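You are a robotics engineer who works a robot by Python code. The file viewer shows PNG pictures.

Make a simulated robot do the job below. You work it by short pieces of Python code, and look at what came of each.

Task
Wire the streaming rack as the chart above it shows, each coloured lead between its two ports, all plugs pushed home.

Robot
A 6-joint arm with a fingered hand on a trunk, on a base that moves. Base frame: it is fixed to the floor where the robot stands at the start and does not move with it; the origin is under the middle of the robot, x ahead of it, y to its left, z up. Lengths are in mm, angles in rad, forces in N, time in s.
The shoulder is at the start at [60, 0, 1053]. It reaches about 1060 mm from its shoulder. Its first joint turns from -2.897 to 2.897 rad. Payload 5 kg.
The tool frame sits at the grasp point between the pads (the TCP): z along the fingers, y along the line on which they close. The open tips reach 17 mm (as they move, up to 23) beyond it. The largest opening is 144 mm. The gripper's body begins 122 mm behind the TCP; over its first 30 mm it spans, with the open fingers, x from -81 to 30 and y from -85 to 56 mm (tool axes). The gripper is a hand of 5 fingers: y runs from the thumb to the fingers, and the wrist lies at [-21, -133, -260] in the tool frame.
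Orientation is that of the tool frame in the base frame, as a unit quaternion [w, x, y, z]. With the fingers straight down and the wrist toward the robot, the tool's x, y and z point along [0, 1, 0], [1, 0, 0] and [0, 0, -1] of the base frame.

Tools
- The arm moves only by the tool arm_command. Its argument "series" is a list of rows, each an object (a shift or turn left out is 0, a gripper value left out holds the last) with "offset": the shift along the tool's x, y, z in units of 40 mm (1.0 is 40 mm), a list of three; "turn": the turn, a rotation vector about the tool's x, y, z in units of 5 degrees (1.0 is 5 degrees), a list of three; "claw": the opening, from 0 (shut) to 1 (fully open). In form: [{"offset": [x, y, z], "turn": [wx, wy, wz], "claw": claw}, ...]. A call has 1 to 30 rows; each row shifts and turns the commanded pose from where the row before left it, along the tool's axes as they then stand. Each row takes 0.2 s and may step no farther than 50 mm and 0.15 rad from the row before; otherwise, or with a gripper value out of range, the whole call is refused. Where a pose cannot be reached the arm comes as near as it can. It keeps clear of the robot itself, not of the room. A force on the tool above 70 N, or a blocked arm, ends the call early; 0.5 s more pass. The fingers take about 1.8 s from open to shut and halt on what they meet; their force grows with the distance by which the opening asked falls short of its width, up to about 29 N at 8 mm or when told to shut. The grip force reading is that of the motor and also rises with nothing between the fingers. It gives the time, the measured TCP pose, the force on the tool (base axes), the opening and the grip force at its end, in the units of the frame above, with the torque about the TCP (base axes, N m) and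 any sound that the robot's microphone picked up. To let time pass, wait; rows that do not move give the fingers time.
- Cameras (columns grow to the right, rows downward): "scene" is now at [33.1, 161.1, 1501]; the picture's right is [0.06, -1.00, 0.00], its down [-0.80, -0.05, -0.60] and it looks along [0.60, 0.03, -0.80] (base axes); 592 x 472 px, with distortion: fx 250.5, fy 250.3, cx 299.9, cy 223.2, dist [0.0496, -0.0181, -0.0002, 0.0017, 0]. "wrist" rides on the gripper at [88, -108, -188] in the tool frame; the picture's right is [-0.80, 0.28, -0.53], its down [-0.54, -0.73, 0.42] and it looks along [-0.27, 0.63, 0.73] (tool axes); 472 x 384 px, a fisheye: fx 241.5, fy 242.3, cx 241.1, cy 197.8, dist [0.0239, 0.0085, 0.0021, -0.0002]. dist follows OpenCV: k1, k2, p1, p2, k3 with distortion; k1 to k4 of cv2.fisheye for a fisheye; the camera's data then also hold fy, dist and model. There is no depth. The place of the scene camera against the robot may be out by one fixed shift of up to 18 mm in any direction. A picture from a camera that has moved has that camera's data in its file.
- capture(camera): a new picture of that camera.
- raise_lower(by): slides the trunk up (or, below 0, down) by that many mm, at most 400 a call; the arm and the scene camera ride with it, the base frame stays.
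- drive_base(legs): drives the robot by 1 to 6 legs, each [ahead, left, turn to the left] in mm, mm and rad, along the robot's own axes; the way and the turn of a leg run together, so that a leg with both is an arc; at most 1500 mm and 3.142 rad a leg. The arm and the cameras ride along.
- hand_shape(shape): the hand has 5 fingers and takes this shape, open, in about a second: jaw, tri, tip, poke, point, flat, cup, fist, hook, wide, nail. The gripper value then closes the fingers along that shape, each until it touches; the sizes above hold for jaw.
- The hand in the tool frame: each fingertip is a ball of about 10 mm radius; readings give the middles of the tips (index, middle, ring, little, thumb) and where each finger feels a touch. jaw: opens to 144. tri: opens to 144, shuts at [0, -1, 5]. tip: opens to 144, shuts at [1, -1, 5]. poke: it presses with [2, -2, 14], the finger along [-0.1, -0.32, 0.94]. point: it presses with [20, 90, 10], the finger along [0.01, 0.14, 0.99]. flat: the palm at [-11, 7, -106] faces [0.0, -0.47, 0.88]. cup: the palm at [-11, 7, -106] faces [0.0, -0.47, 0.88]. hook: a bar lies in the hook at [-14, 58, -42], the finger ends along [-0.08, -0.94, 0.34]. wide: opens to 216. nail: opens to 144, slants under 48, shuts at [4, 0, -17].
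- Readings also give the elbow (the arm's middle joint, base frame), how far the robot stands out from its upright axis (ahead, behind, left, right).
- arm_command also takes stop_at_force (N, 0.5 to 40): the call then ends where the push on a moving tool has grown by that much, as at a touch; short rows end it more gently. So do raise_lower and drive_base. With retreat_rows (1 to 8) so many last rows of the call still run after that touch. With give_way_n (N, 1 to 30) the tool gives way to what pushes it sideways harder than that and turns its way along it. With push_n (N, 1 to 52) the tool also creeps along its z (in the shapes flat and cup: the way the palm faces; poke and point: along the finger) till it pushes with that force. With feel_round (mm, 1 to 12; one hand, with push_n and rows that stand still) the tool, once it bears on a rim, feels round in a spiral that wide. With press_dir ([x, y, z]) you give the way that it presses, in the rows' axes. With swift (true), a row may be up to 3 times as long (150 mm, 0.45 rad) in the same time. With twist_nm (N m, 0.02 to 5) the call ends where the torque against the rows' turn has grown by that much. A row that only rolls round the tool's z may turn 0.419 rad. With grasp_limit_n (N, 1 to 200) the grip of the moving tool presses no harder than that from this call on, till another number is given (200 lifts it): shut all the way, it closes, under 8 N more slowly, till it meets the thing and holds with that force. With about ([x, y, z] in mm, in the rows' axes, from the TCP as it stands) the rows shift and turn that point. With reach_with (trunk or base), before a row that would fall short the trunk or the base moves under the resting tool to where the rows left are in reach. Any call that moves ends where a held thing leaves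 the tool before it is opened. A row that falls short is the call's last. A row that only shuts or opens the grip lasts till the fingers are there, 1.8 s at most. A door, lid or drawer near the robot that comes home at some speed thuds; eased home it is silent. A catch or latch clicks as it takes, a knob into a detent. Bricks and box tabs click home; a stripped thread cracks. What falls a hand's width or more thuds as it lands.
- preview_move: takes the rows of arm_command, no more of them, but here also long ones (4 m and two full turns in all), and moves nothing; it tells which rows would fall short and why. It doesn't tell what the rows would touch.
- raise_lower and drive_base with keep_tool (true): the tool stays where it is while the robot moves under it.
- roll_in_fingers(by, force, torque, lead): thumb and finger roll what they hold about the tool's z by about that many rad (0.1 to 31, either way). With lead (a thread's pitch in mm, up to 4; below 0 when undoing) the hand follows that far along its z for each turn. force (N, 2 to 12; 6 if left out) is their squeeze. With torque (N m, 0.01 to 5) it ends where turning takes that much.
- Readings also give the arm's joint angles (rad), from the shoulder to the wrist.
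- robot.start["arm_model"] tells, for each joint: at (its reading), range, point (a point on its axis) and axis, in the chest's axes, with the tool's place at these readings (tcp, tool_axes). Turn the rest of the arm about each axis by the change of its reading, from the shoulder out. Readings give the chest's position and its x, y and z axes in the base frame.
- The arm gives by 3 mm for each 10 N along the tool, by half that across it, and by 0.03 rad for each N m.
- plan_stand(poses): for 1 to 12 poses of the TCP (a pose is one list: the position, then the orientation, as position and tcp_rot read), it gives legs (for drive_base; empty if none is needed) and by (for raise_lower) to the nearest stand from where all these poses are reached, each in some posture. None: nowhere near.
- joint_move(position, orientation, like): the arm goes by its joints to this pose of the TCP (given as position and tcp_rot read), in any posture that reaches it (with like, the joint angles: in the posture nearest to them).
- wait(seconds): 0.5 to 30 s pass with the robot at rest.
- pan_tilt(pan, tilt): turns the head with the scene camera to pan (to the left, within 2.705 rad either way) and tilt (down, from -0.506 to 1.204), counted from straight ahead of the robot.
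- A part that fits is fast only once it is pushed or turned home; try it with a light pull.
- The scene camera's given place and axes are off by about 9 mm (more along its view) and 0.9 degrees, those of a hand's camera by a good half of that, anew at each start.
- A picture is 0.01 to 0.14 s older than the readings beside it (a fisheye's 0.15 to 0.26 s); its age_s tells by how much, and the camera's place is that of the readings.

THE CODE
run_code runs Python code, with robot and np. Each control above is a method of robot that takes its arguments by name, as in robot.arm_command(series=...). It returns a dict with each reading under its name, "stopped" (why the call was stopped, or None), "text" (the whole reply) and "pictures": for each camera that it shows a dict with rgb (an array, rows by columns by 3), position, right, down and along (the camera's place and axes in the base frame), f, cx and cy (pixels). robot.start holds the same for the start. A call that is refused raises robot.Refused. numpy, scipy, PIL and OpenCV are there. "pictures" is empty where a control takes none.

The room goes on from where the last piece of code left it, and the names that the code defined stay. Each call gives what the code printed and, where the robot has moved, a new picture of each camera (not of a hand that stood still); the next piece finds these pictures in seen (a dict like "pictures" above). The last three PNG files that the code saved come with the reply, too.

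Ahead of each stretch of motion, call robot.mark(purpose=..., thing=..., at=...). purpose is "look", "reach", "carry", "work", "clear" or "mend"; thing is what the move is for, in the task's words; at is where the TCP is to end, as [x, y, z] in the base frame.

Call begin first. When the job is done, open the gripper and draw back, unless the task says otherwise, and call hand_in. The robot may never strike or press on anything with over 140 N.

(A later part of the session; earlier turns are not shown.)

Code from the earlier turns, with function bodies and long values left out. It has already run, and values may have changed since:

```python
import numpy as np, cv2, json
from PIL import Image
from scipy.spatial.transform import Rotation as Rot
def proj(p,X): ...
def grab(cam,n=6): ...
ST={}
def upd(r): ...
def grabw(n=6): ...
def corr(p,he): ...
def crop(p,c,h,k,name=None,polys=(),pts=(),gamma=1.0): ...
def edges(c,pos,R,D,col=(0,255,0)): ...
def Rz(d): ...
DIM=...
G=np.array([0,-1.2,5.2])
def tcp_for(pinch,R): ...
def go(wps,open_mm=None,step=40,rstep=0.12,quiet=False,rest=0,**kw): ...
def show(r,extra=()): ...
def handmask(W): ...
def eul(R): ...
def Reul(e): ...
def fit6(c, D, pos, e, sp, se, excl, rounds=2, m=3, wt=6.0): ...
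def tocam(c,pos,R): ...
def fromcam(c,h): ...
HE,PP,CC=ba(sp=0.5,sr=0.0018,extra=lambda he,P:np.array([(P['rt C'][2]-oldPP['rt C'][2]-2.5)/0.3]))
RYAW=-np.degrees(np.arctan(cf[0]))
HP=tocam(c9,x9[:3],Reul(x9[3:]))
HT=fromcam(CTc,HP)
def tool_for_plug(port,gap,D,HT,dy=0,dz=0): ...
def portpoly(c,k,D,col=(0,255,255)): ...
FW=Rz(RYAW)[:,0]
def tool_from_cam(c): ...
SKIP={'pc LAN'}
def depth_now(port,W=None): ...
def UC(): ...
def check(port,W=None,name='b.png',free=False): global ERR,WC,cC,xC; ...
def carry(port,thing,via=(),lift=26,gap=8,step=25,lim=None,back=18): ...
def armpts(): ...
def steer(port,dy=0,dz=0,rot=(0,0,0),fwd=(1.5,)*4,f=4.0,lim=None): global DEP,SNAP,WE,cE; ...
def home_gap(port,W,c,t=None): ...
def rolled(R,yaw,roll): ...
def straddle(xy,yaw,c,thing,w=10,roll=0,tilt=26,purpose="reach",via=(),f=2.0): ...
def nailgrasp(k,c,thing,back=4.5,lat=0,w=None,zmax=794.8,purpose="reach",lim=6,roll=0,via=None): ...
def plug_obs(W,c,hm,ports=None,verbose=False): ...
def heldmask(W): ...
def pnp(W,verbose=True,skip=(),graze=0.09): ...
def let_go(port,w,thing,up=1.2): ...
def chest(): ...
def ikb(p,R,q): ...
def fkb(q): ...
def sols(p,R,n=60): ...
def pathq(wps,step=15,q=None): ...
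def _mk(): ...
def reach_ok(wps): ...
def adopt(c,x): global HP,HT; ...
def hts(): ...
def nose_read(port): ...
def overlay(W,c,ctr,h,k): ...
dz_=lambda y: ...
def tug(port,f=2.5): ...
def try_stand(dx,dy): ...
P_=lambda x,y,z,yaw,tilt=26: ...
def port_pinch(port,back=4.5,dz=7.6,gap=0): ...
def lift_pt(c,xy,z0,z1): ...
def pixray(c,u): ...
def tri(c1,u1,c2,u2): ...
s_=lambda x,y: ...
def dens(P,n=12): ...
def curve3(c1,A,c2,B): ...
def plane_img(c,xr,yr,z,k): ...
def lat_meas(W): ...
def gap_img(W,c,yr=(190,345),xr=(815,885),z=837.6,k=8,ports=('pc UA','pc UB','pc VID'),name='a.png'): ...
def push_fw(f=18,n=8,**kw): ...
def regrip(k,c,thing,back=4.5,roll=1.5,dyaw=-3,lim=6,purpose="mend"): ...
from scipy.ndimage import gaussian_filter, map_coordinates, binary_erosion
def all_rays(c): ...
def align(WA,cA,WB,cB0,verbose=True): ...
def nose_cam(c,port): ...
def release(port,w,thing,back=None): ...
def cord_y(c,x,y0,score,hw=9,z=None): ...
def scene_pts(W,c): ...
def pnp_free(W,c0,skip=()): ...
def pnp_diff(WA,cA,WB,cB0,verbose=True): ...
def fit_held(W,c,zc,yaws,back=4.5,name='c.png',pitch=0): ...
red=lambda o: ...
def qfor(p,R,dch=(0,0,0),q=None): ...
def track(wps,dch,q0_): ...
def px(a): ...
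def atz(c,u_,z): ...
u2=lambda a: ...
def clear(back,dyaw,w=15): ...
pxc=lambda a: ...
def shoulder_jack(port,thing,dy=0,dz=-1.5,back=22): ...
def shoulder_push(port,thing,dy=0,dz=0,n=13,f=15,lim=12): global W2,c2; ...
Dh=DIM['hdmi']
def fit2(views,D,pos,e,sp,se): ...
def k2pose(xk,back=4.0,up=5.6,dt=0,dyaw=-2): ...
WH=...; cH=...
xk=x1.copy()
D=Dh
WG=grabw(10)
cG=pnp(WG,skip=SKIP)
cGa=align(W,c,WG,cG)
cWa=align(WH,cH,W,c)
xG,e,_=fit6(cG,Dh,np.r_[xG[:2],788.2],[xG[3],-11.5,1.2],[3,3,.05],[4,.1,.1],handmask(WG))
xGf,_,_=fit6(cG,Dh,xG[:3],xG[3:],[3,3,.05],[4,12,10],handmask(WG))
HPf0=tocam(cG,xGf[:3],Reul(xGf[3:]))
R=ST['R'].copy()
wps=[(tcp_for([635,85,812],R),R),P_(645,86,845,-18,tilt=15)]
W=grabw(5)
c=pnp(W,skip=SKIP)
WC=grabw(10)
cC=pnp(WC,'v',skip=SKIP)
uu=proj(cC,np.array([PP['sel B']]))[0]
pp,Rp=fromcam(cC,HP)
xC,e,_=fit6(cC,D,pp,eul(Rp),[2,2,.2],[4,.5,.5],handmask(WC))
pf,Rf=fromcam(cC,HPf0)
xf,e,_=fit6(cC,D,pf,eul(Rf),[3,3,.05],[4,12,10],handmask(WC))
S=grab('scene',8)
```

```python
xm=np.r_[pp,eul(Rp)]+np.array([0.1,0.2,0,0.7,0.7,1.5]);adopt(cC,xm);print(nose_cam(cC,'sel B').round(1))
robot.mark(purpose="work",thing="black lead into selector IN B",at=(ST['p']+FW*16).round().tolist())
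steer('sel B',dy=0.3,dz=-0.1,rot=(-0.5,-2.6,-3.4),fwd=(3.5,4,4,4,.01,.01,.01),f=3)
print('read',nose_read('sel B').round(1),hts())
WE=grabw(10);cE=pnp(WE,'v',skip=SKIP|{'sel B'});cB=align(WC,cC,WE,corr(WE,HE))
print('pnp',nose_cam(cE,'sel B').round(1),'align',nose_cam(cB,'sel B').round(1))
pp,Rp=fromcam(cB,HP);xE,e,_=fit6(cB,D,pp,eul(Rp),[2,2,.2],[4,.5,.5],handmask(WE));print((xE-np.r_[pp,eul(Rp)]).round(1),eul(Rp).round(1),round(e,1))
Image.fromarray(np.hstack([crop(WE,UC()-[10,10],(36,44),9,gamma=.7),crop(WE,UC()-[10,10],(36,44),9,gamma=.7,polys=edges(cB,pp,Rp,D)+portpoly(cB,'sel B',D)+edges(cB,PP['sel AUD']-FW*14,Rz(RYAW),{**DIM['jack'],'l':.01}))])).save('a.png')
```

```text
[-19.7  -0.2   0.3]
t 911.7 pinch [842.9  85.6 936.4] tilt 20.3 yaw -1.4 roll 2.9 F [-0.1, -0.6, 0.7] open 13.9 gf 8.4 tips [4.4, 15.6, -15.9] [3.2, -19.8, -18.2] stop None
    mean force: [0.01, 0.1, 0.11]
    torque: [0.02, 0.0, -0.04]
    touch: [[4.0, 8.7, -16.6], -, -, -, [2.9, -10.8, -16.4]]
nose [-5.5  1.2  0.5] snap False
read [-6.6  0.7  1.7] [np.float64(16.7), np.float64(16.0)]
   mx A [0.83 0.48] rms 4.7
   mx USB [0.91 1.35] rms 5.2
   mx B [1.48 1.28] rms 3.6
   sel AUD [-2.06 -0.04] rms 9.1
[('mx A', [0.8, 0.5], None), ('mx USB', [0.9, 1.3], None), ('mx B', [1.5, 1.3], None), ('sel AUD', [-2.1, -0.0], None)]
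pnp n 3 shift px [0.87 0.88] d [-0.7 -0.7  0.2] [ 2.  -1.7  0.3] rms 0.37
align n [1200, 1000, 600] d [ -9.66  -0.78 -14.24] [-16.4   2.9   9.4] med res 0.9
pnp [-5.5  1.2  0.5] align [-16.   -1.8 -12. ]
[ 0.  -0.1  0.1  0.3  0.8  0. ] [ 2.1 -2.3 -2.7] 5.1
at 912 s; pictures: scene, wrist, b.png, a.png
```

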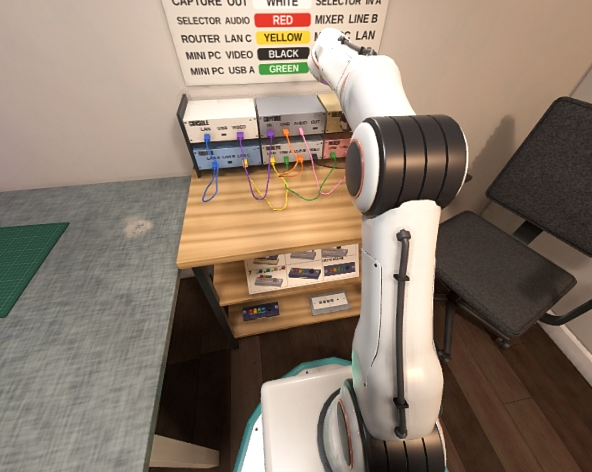

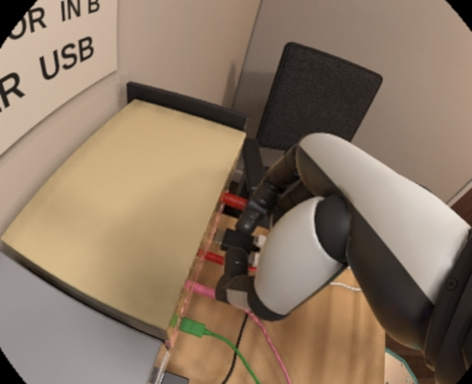

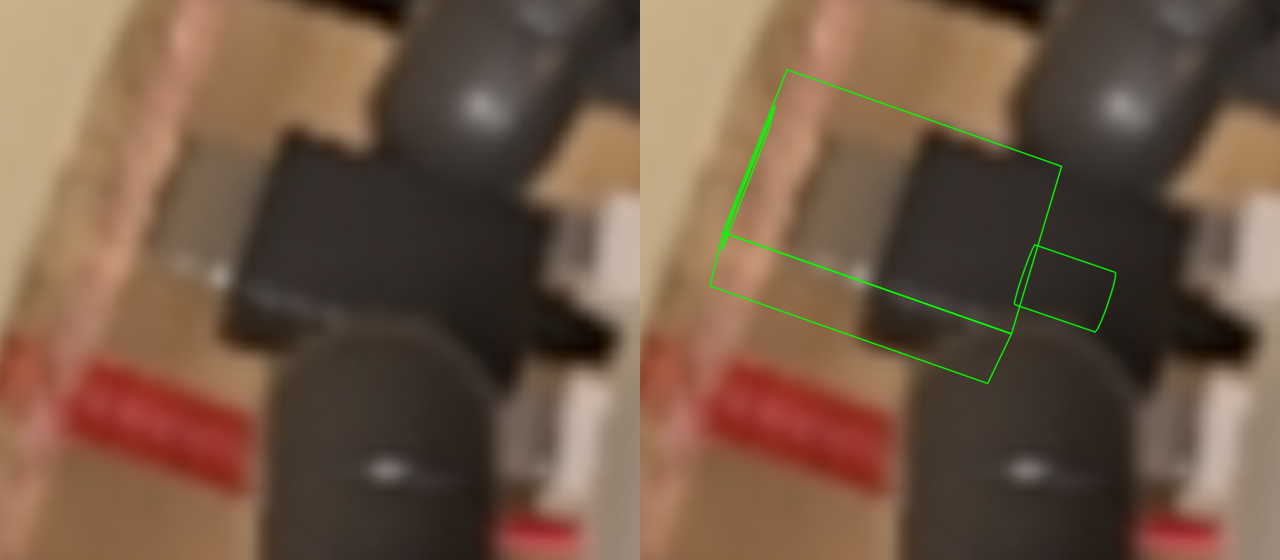

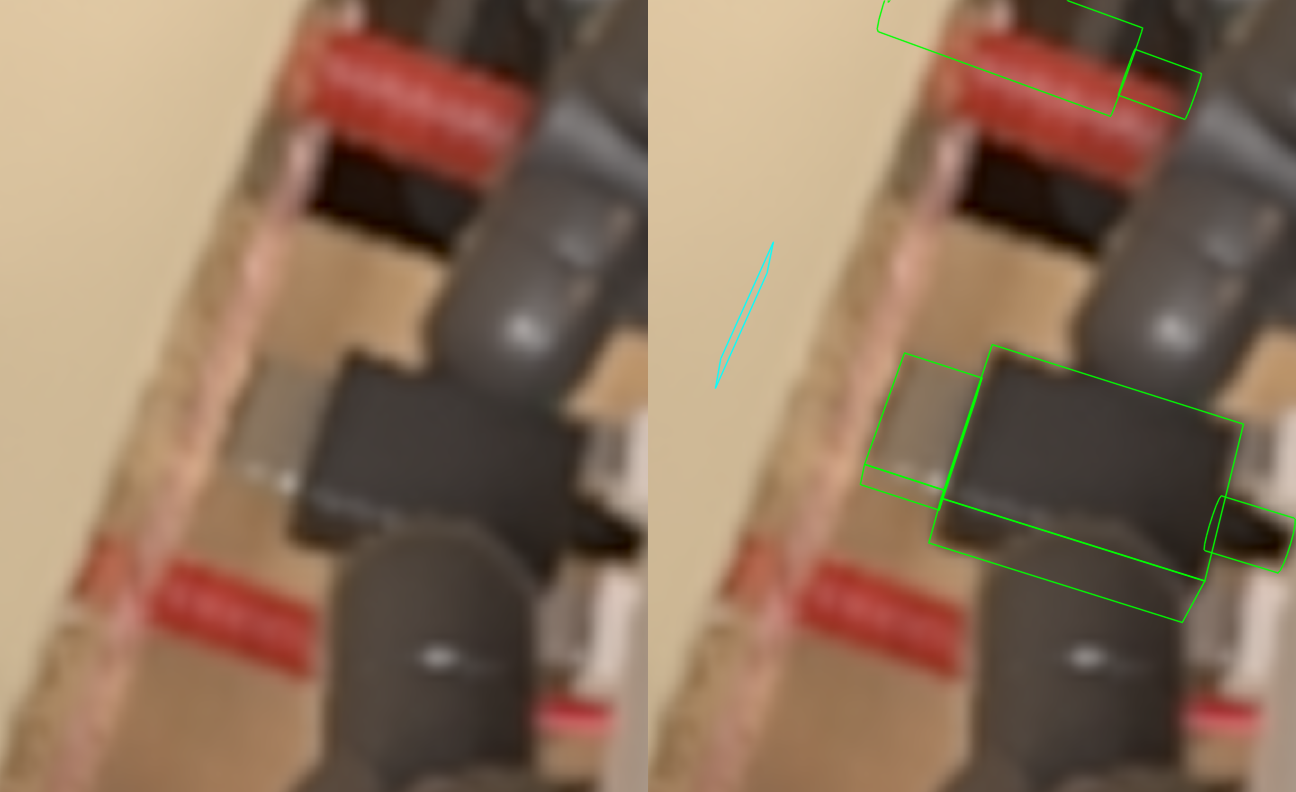

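```python
import inspect
print(depth_now('sel B')[0], nose_read('sel B'))
robot.mark(purpose="work",thing="black lead's plug into sel B",at=(ST['p']+FW*14).round().tolist())
steer('sel B',dy=-0.8,dz=-0.7,fwd=(0.5,1,1)+(1.3,)*6,f=3.5)
print(nose_read('sel B'),hts())
```

```text
[-5.50379833  1.21656175  0.54466963] [-6.57250092  0.70944717  1.65294754]
t 913.6 pinch [850.   84.8 936.2] tilt 20.3 yaw -1.6 roll 3.0 F [0.0, 0.9, 1.0] open 13.9 gf 8.6 tips [4.4, 15.6, -15.9] [0.4, -20.0, -17.8] stop stopped in row 7: the force on the tool changed by as much as was asked; the commanded pose now lies on the row's line, as far along as the tool got
    torque: [-0.06, 0.05, -0.03]
    touch: [[3.6, 9.0, -15.7], -, -, -, [3.1, -11.5, -16.9]]
    stopped in row 7: the force on the tool changed by as much as was asked; the commanded pose now lies on the row's line, as far along as the tool got
nose [0.1 0.4 0.3] snap False
[ 0.51270089 -0.36594163  1.44995113] [np.float64(15.7), np.float64(16.5)]
at 914 s; pictures: scene, wrist, b.png
```

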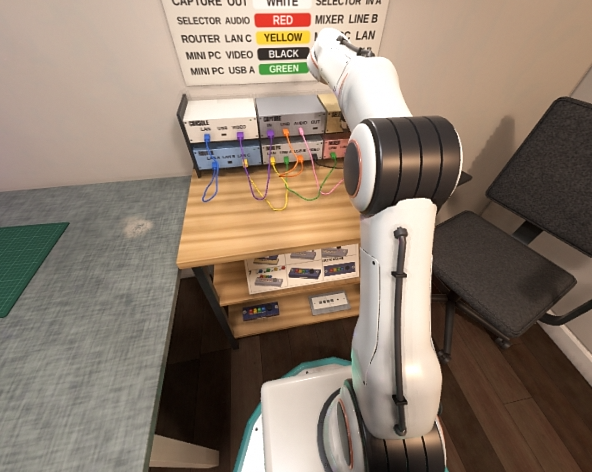

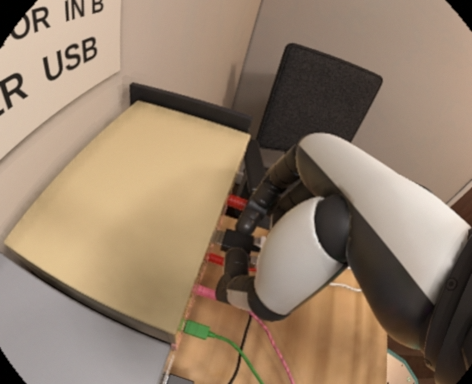

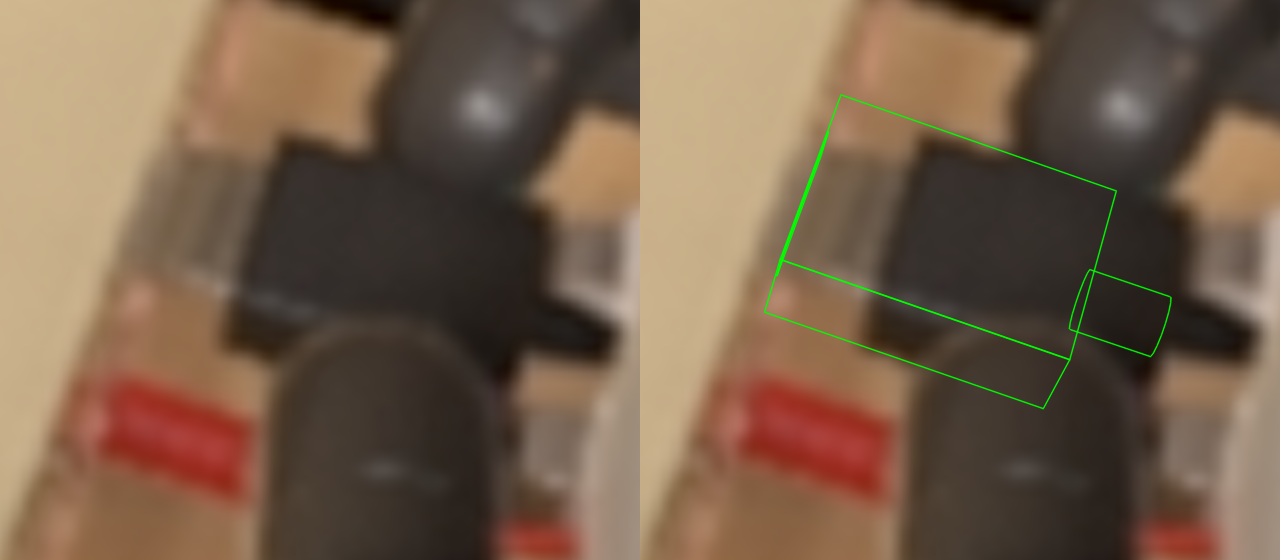

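```python
print(DIM, HT[0], np.degrees(Rot.from_matrix(ST['R']@HT[1]).as_euler('ZYX')))
```

```text
{'lan': {'L': 28, 'W': 14.6, 'H': 11.5, 'l': 10.5, 'w': 12, 'h': 8, 'lr': 8, 'dr': 6.5}, 'hdmi': {'L': 27.5, 'W': 19, 'H': 10.3, 'l': 8.5, 'w': 14, 'h': 4.5, 'lr': 8, 'dr': 6}, 'usb': {'L': 27.5, 'W': 15, 'H': 8, 'l': 8.1, 'w': 12, 'h': 4.5, 'lr': 8, 'dr': 5.5}, 'jack': {'L': 28, 'W': 10.6, 'H': 10.6, 'l': 12.5, 'w': 3.5, 'h': 3.5, 'lr': 8, 'dr': 5.5, 'round': True}} [  4.30669839  -1.24513957 -10.90673305] [ 1.34530581  2.13418682 -1.97656205]
at 914 s; pictures: none, as the robot has not moved
```

```python
W=grabw(6)
c=pnp(W,'v',skip=SKIP|{'sel B'})
print(SKIP, PP['sel B'],PP['sel A'],PP['sel AUD'])
D=DIM['hdmi']
pp,Rp=fromcam(c,HP)
u=proj(c,PP['sel B'])
print(u, c['position'], nose_cam(c,'sel B'))
a=crop(W,u+[6,8],(30,42),11,gamma=.75)
b=crop(W,u+[6,8],(30,42),11,gamma=.75,polys=edges(c,pp,Rp,D)+portpoly(c,'sel B',D)+portpoly(c,'sel A',D))
Image.fromarray(np.hstack([a,b])).save('a.png')
r=robot.capture(camera='scene')
print(ST['r']['text'])
```

```text
mx A [-0.5  -0.37] rms 4.9
   mx USB [1.26 0.99] rms 4.9
   mx B [1.05 0.51] rms 4.0
   sel AUD [ 0.85 -0.27] rms 5.7
[('mx A', [-0.5, -0.4], None), ('mx USB', [1.3, 1.0], None), ('mx B', [1.0, 0.5], None), ('sel AUD', [0.9, -0.3], None)]
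pnp n 3 shift px [0.95 0.12] d [-0.7 -0.   0.6] [ 0.8 -1.2  2.5] rms 0.27
{'pc UA', 'pc VID', 'con LAN', 'con VID', 'mx A', 'sel AUD', 'cap AUD', 'mx USB', 'rt C', 'pc LAN', 'cap USB', 'pc UB', 'mx B', 'rt A', 'cap IN'} [875.2102464   86.22238158 928.3645309 ] [874.17610091 134.03353998 928.33020518] [876.14490587  38.2459756  928.51479672]
[214.22158214 235.27293853] [ 866.7084662   204.28743224 1122.56800589] [0.12548648 0.4180764  0.30722326]
time: 913.6
position: [853.2, 83.5, 919.0]
tcp_rot: [0.028, 0.984, -0.009, 0.176]
contact_force: [0.0, 0.9, 1.0]
torque: [-0.06, 0.05, -0.03]
opening: 13.9
grasp_force: 8.6
shape: nail
fingertips: [[4.4, 15.6, -15.9], [-12.1, -3.0, -83.5], [-35.2, -6.7, -93.9], [-52.2, -8.5, -100.2], [0.4, -20.0, -17.8]]
touch: [[3.6, 9.0, -15.7], -, -, -, [3.1, -11.5, -16.9]]
joint angles: [0.077, 0.473, 0.0, 1.173, -1.143, 1.424, 1.4]
elbow: [332.3, 262.1, 1142.7]
joints allow a turn about the tool's z of: [0.524, -1.047]
trunk travel left (down, up): [-253.0, 337.0]
robot x, y, heading: [76.4, 273.3, 0.001]
stands out: [804.0, 319.0, 319.0, 319.0]
chest position: [79.1, 273.8, 842.8]
chest axes: [[1.0, 0.0047, -0.0014], [-0.0047, 1.0, -0.0002], [0.0014, 0.0002, 1.0]]
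head pan, tilt: [-0.178, 0.798]
stopped in row 7: the force on the tool changed by as much as was asked; the commanded pose now lies on the row's line, as far along as the tool got
at 914 s; pictures: a.png
```

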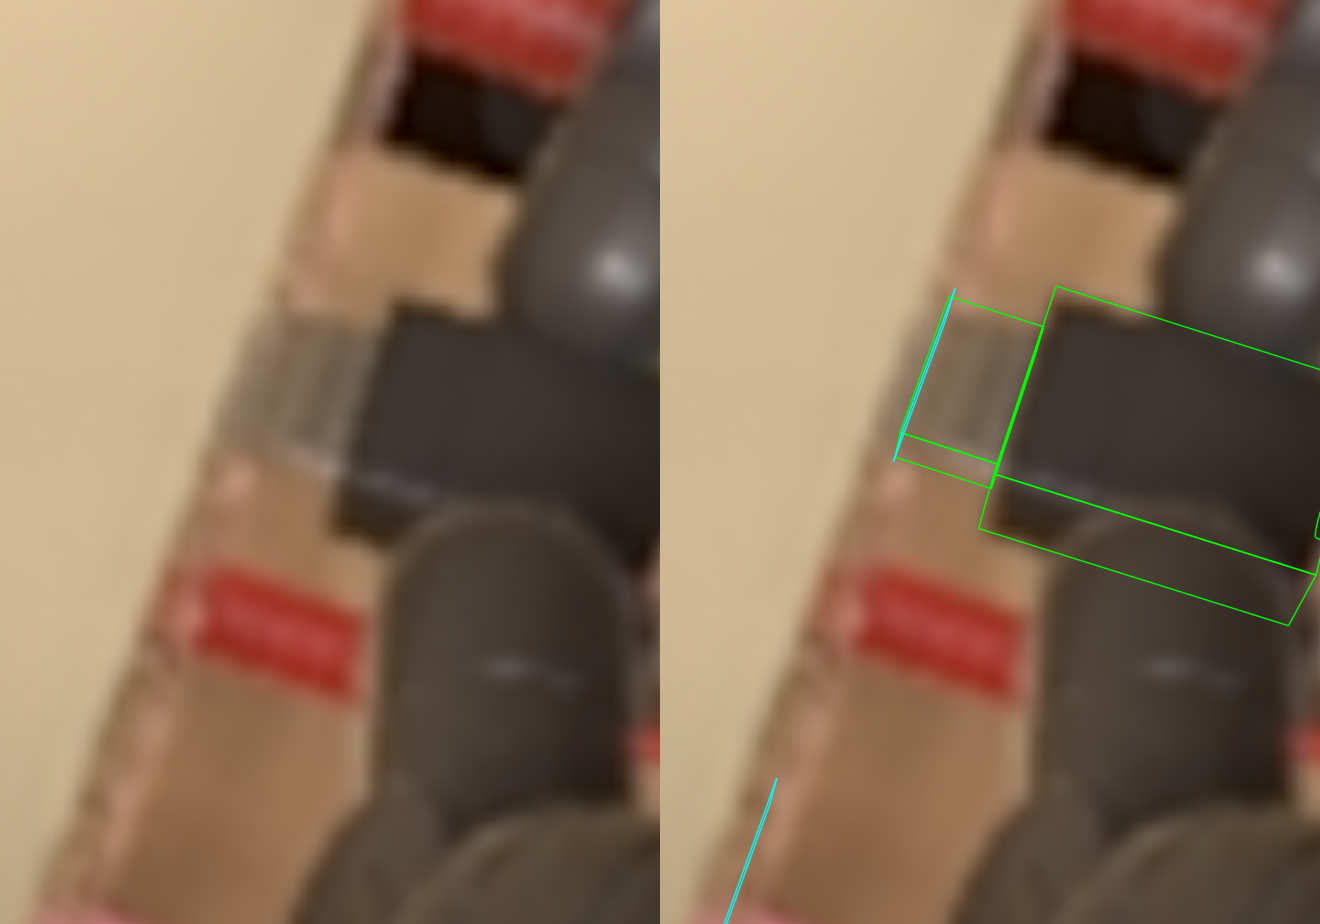

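```python
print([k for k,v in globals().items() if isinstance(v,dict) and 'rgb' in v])
check('sel B',W)
```

```text
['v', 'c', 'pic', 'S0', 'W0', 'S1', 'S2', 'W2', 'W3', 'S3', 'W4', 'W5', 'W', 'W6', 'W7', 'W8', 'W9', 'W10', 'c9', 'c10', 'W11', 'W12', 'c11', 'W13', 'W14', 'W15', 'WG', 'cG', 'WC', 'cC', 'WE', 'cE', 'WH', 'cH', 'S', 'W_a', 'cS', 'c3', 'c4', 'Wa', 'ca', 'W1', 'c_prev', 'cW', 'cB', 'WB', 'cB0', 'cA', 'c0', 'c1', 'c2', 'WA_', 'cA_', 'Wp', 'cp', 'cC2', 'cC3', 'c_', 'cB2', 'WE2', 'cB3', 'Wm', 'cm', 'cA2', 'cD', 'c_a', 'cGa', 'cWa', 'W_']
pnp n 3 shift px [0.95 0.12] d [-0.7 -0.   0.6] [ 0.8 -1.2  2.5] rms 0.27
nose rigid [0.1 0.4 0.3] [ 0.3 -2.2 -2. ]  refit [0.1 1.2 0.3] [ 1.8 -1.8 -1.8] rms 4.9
at 914 s; pictures: b.png
```

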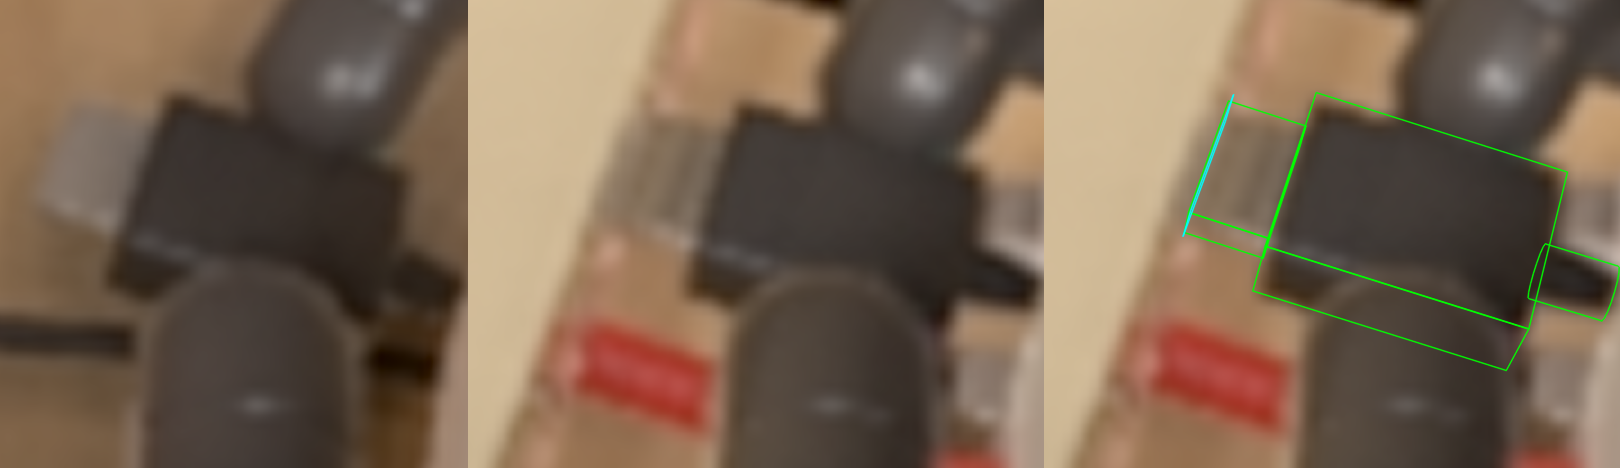

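```python
for k in ['WG','WB','WE2','Wm','W_','Wp','WA_','Wa','W_a','WH','WE','W']:
    print(k,np.round(globals()[k]['position'],1))
u=UC()
Image.fromarray(np.hstack([crop(globals()[k],u-[4,0],(28,26),9,gamma=.7,polys=edges(c,pp,Rp,D)) for k in ('WG','WB','W')])).save('a.png')
```

```text
WG [723.1 157.5 980.1]
WB [ 846.6  213.6 1029.7]
WE2 [ 858.9  142.2 1127.1]
Wm [ 869.8  268.9 1031.4]
W_ [723.1 157.5 980.1]
Wp [ 802.2  257.9 1060.9]
WA_ [ 663.6  363.3 1166.7]
Wa [ 811.8  358.3 1049.5]
W_a [ 627.   210.9 1069.6]
WH [ 714.1  162.  1024.5]
WE [ 872.8  202.3 1119. ]
W [ 872.8  202.3 1119. ]
at 914 s; pictures: a.png
```

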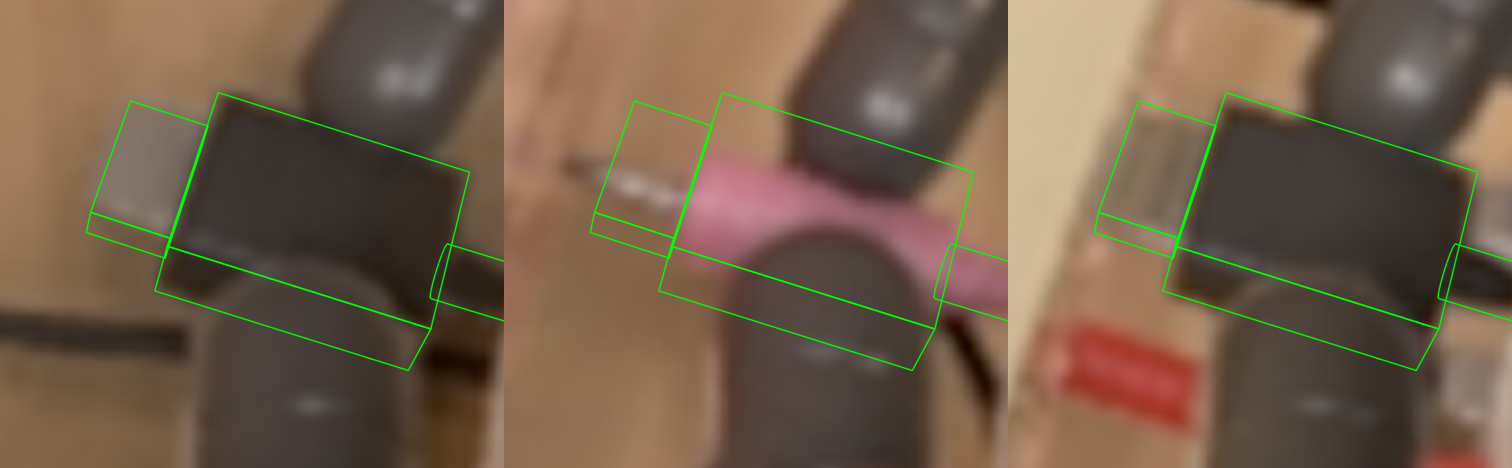

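```python
ks=[k for k,v in globals().items() if isinstance(v,dict) and 'rgb' in v and v['rgb'].shape[1]==472 and np.linalg.norm(np.array(v['position'])-[865,203,1120])<40]
for k in ks: print(k,np.round(globals()[k]['position'],1))
```

```text
c [ 866.7  204.3 1122.6]
W [ 872.8  202.3 1119. ]
WC [ 872.8  202.3 1119. ]
cC [ 866.7  204.3 1122.6]
WE [ 872.8  202.3 1119. ]
cE [ 866.7  204.3 1122.6]
cB [ 849.5  203.9 1108.8]
at 914 s; pictures: none, as the robot has not moved
```

```python
Image.fromarray(np.hstack([crop(q,u-[4,0],(28,26),9,gamma=.7,polys=edges(c,pp,Rp,D)) for q in (WG,cB,W)])).save('a.png')
```

```text
at 914 s; pictures: a.png
```

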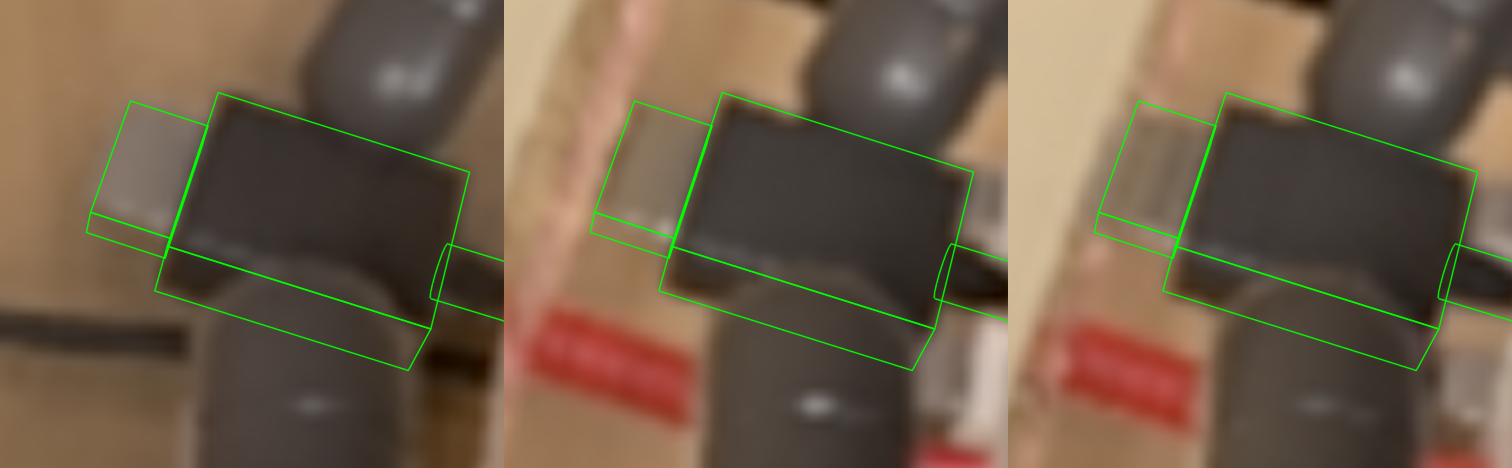

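```python
r=upd(robot.wait(seconds=1.0));show(r,('torque',))
```

```text
t 914.6 pinch [849.8  84.7 936.3] tilt 20.3 yaw -1.6 roll 3.0 F [0.5, 1.6, 0.4] open 13.9 gf 7.9 tips [4.4, 15.6, -15.9] [0.4, -20.0, -17.8] stop None
    mean force: [0.41, 1.18, 1.04]
    torque: [-0.08, 0.02, 0.06]
    touch: [[3.9, 9.0, -16.2], -, -, -, [3.5, -11.1, -16.8]]
at 915 s; pictures: scene, wrist
```

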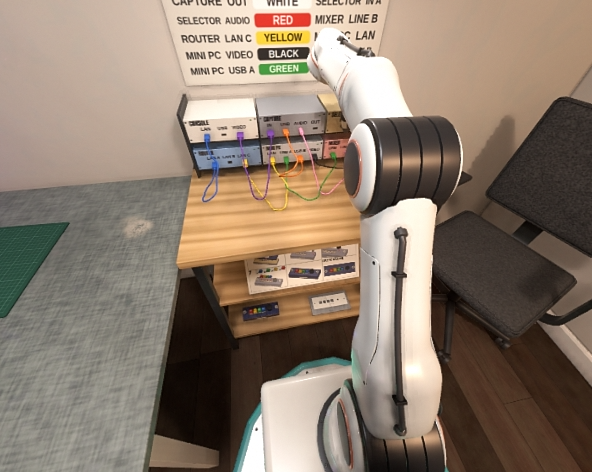

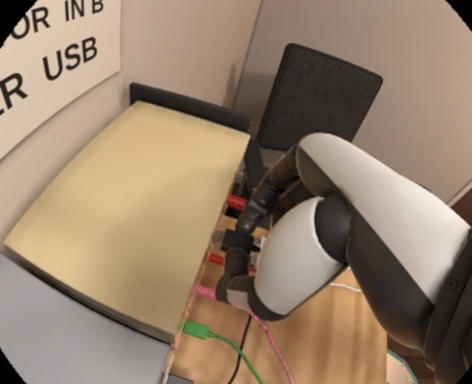

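```python
steer('sel B',dy=0.6,dz=0.3,fwd=(0.3,0.7,0.8,0.8,0.8,0.8),f=4.5)
print(nose_read('sel B'),hts())
```

```text
t 916.4 pinch [851.2  85.1 936.1] tilt 20.2 yaw -1.6 roll 3.1 F [-0.8, -0.8, 0.5] open 13.9 gf 8.2 tips [4.4, 15.6, -15.9] [2.7, -20.9, -18.0] stop stopped in row 6: the force on the tool changed by as much as was asked; the commanded pose now lies on the row's line, as far along as the tool got
    torque: [-0.07, 0.04, 0.01]
    touch: [[4.2, 9.1, -15.5], -, -, -, [3.1, -10.8, -16.9]]
    stopped in row 6: the force on the tool changed by as much as was asked; the commanded pose now lies on the row's line, as far along as the tool got
nose [ 1.2 -0.   1.7] snap False
[ 1.64105743 -0.07639953  1.30055504] [np.float64(15.8), np.float64(16.5)]
at 916 s; pictures: scene, wrist, b.png
```

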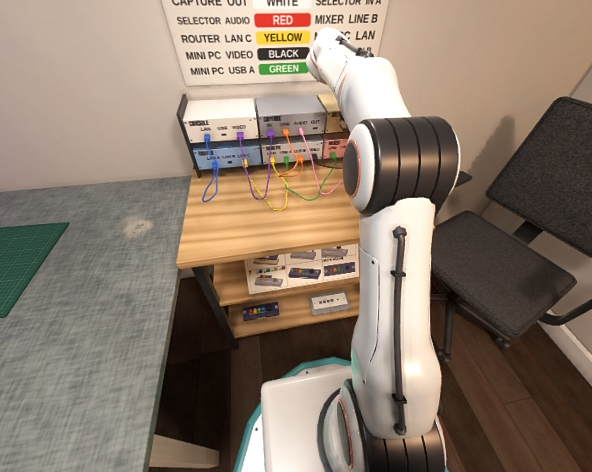

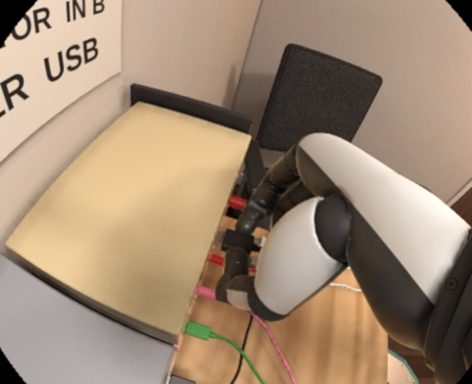

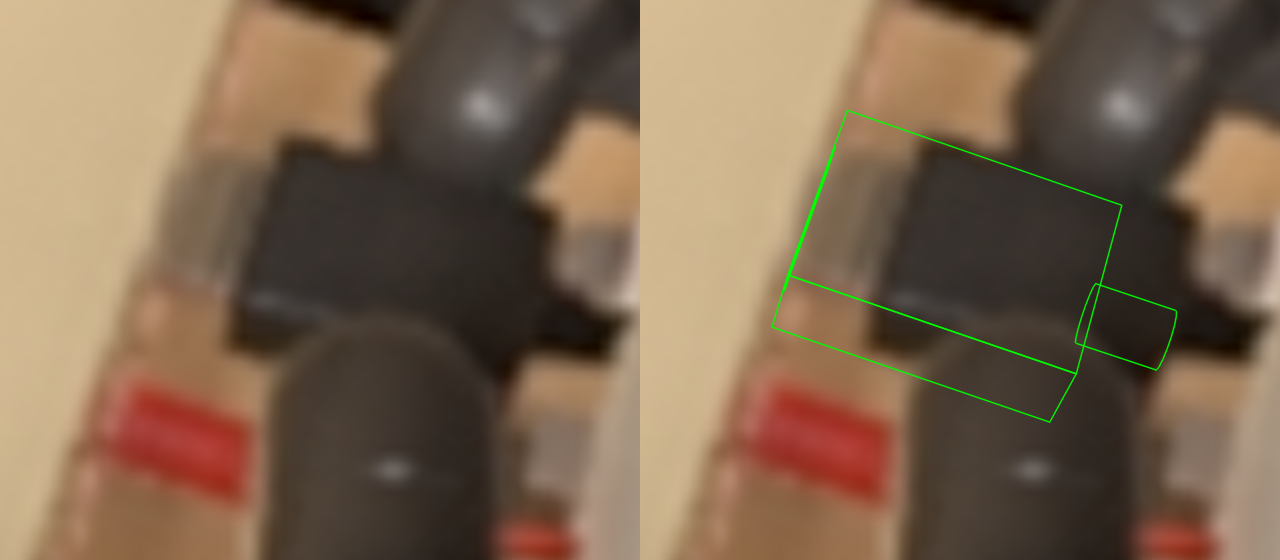

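```python
Wprev=W;cprev=c
W=grabw(8);check('sel B',W)
c=cC
Image.fromarray(np.hstack([crop(q,u-[4,0],(28,26),9,gamma=.7,polys=edges(c,*fromcam(c,HP),D)[:0]) for q in (cB,Wprev,W)])).save('a.png')
```

```text
pnp: too few
nose rigid [ 1.2 -0.   1.7] [ 0.2 -2.1 -2.1]  refit [0.8 0.6 1.5] [ 1.7 -2.4 -2.1] rms 4.5
at 916 s; pictures: b.png, a.png
```

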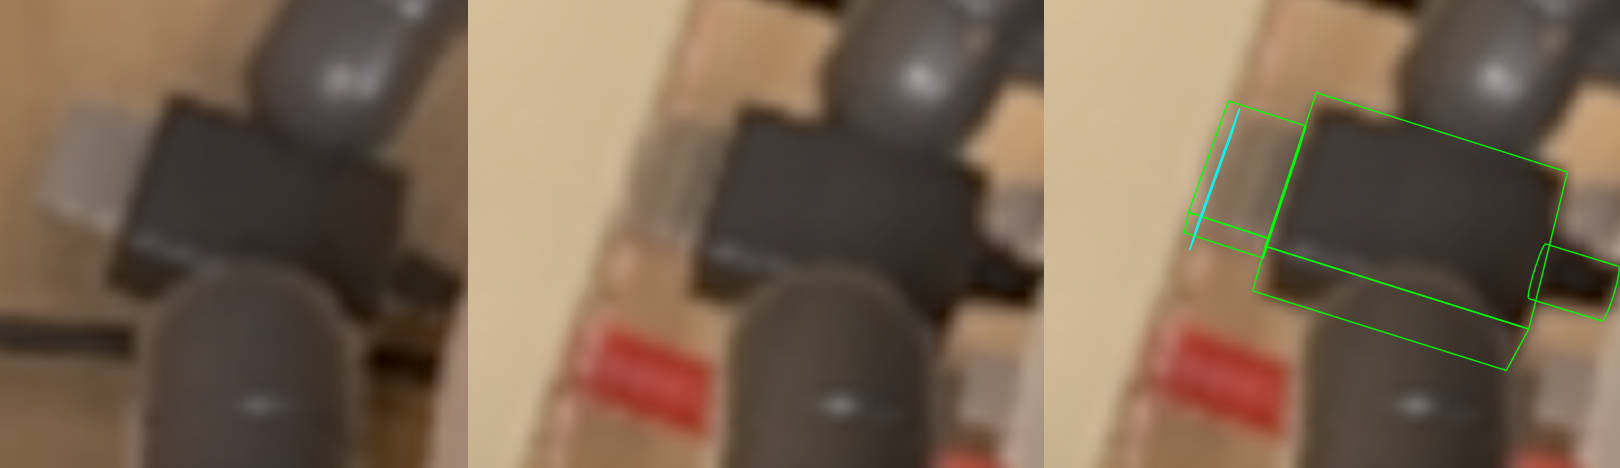

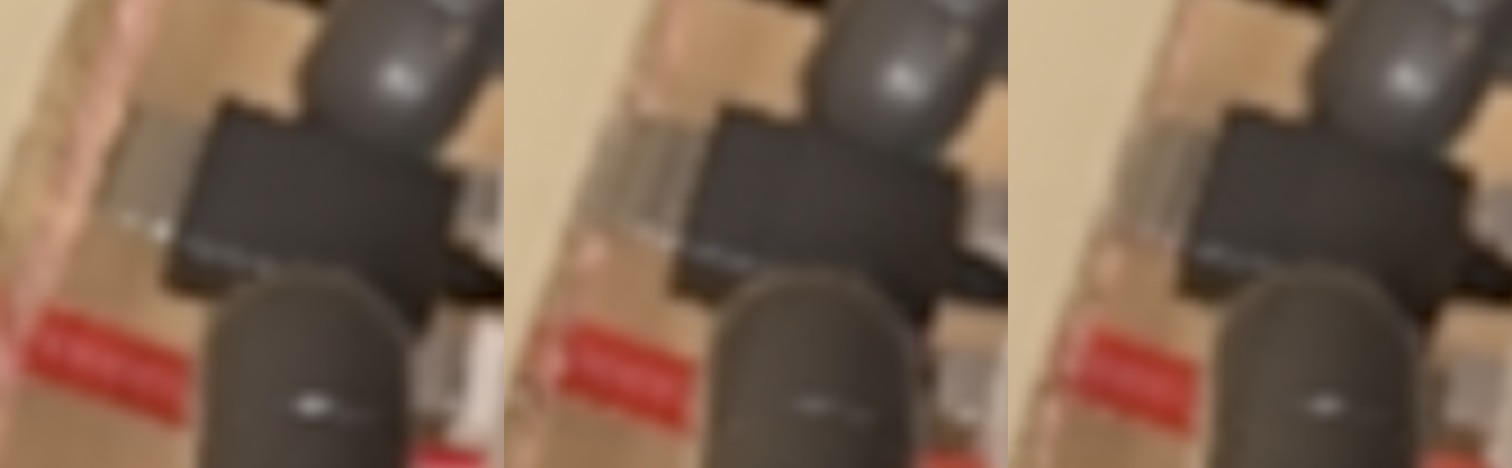

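```python
r=upd(robot.wait(seconds=1.5));show(r,('torque',))
```

```text
t 917.9 pinch [850.8  84.9 935.7] tilt 20.4 yaw -1.6 roll 3.2 F [0.3, 0.8, 1.4] open 13.9 gf 7.7 tips [4.4, 15.6, -15.9] [2.7, -20.9, -18.0] stop None
    mean force: [-0.28, 0.99, 1.27]
    torque: [-0.14, 0.01, 0.03]
    touch: [[4.0, 8.3, -15.9], -, -, -, [3.7, -10.3, -16.8]]
at 918 s; pictures: scene, wrist
```

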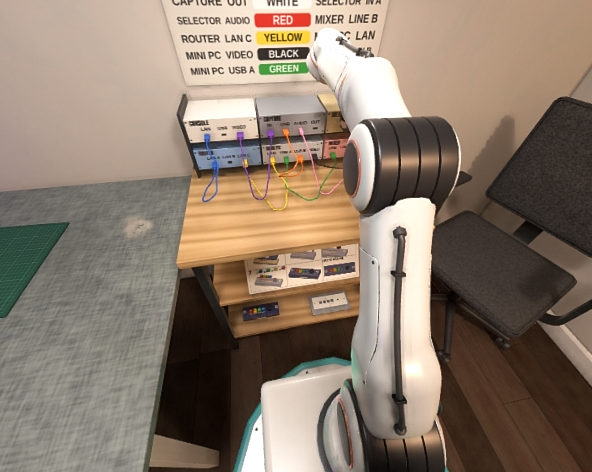

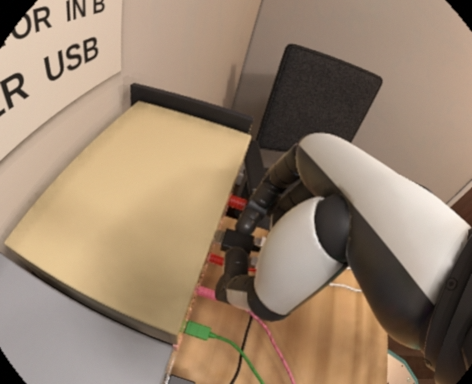

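```python
W3_=grabw(8)
c3_=corr(W3_,HE)
pp,Rp=fromcam(c3_,HP)
xs=np.arange(-6,18,1.0)
for nm,q in (('free',cB),('touch1',Wprev),('now',W3_)):
    pts=np.array([[pp+Rp@np.array([D['L']/2+x,y+1,D['h']/2]) for y in np.linspace(-4,4,9)] for x in xs])
    uu=proj(c3_,pts.reshape(-1,3))
    im=q.get('rgbf',q['rgb']).astype(float)
    v=np.array([map_coordinates(im[:,:,k],[uu[:,1],uu[:,0]],order=3) for k in range(3)]).reshape(3,len(xs),9).mean(2)
    print(nm);print(' lum',v.mean(0).round().astype(int));print(' r-b',(v[0]-v[2]).round().astype(int))
print(xs)
print(c3_['position'], (PP['sel B']-c3_['position'])@FW, (PP['sel B']-corr(Wprev,HE)['position'])@FW)
Image.fromarray(np.hstack([crop(q,u-[10,-4],(24,36),12,gamma=.8) for q in (cB,Wprev,W3_)])).save('a.png')
```

```text
free
 lum [ 35  35  34  33  31  33  53  73  77  80  82  84  83  76  71  98 127 130 118 107 107 113 115 117]
 r-b [ 8  8  8  8 10 15 22 29 34 38 40 43 44 45 53 67 80 83 80 78 78 80 79 76]
touch1
 lum [ 34  34  34  34  32  35  55  71  70  66  73  79  78  77  85  94 107 133 155 159 158 159 159 160]
 r-b [ 8  8  8  9 11 16 24 29 31 33 36 40 42 43 44 46 53 61 68 71 72 72 72 72]
now
 lum [ 33  33  33  33  32  34  50  63  66  75  80  78  81  86  97 125 149 155 155 155 156 157 158 158]
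 r-b [ 9  9  9  9 11 16 21 26 31 36 40 42 43 46 52 59 66 69 70 70 70 71 71 71]
[-6. -5. -4. -3. -2. -1.  0.  1.  2.  3.  4.  5.  6.  7.  8.  9. 10. 11. 12. 13. 14. 15. 16. 17.]
[ 867.61800655  205.07665887 1122.38326068] 5.23563144578416 6.843187879090504
at 918 s; pictures: a.png
```

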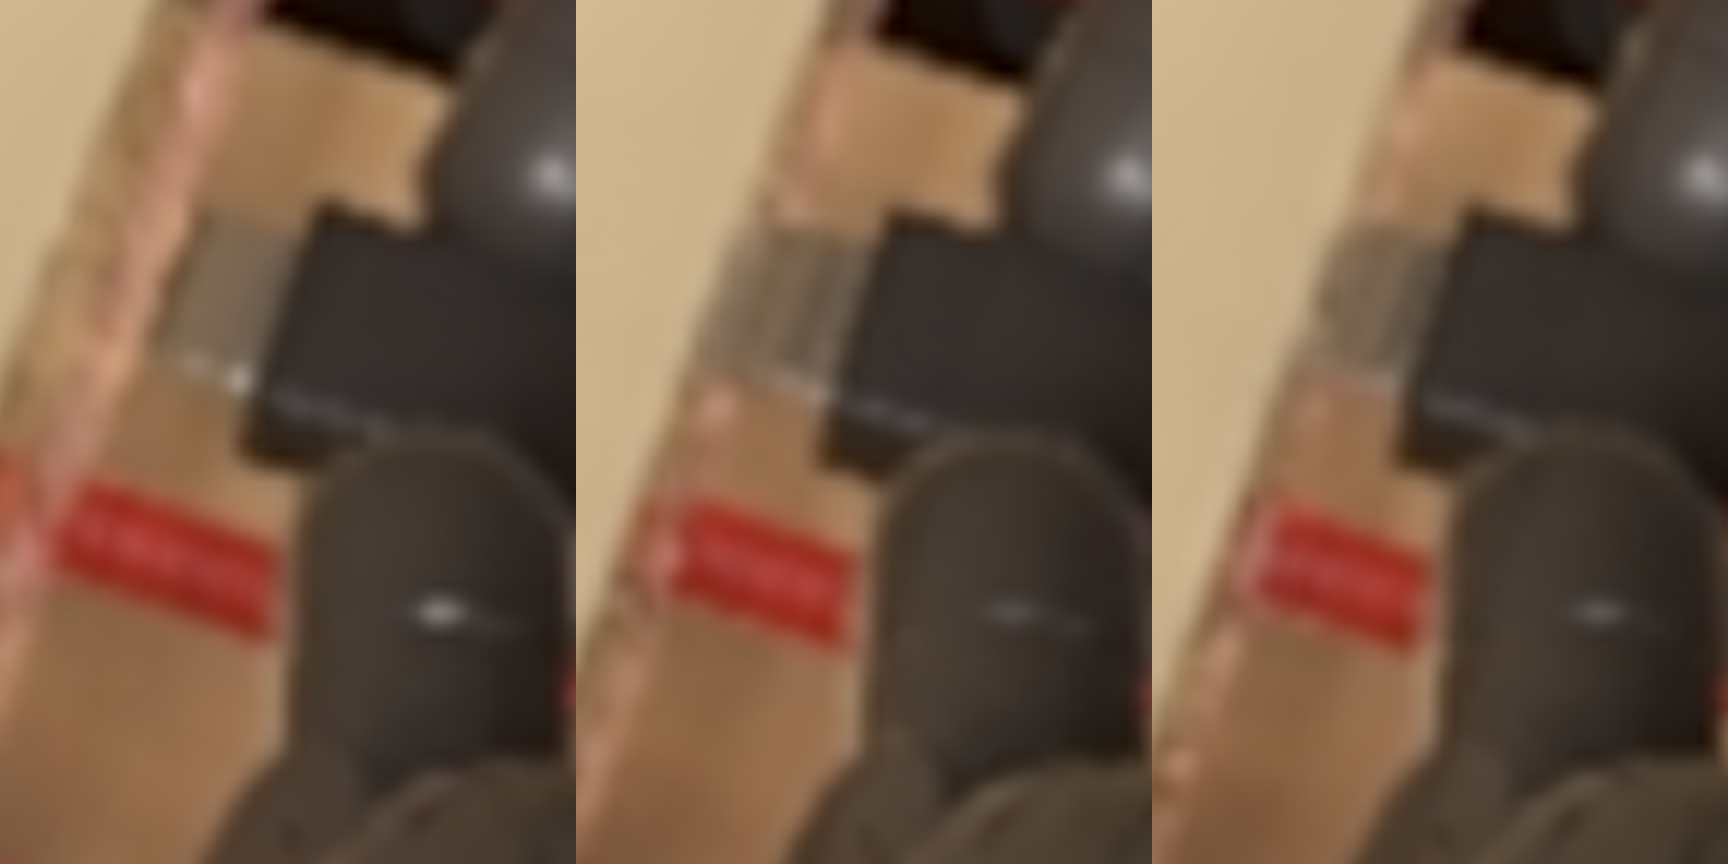

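```python
steer('sel B',dy=0.2,dz=0.2,rot=(-0.7,0,0),fwd=(1,)+(1.8,)*7,f=16,lim=20)
print(nose_read('sel B'),hts())
```

```text
t 919.7 pinch [852.4  84.7 935.3] tilt 20.5 yaw -2.4 roll 2.8 F [-6.3, -1.6, 2.2] open 13.1 gf 19.9 tips [4.9, 15.8, -16.7] [2.1, -19.4, -18.9] stop stopped in row 7: the force on the tool changed by as much as was asked; the commanded pose now lies on the row's line, as far along as the tool got
    torque: [-0.02, -0.1, -0.01]
    touch: [[3.6, 9.5, -16.3], -, -, -, [3.4, -10.6, -15.9]]
    stopped in row 7: the force on the tool changed by as much as was asked; the commanded pose now lies on the row's line, as far along as the tool got
nose [ 4.6 -1.5  1.4] snap False
[ 2.9081742  -0.8490586   0.60848638] [np.float64(16.2), np.float64(15.8)]
at 920 s; pictures: scene, wrist, b.png
```

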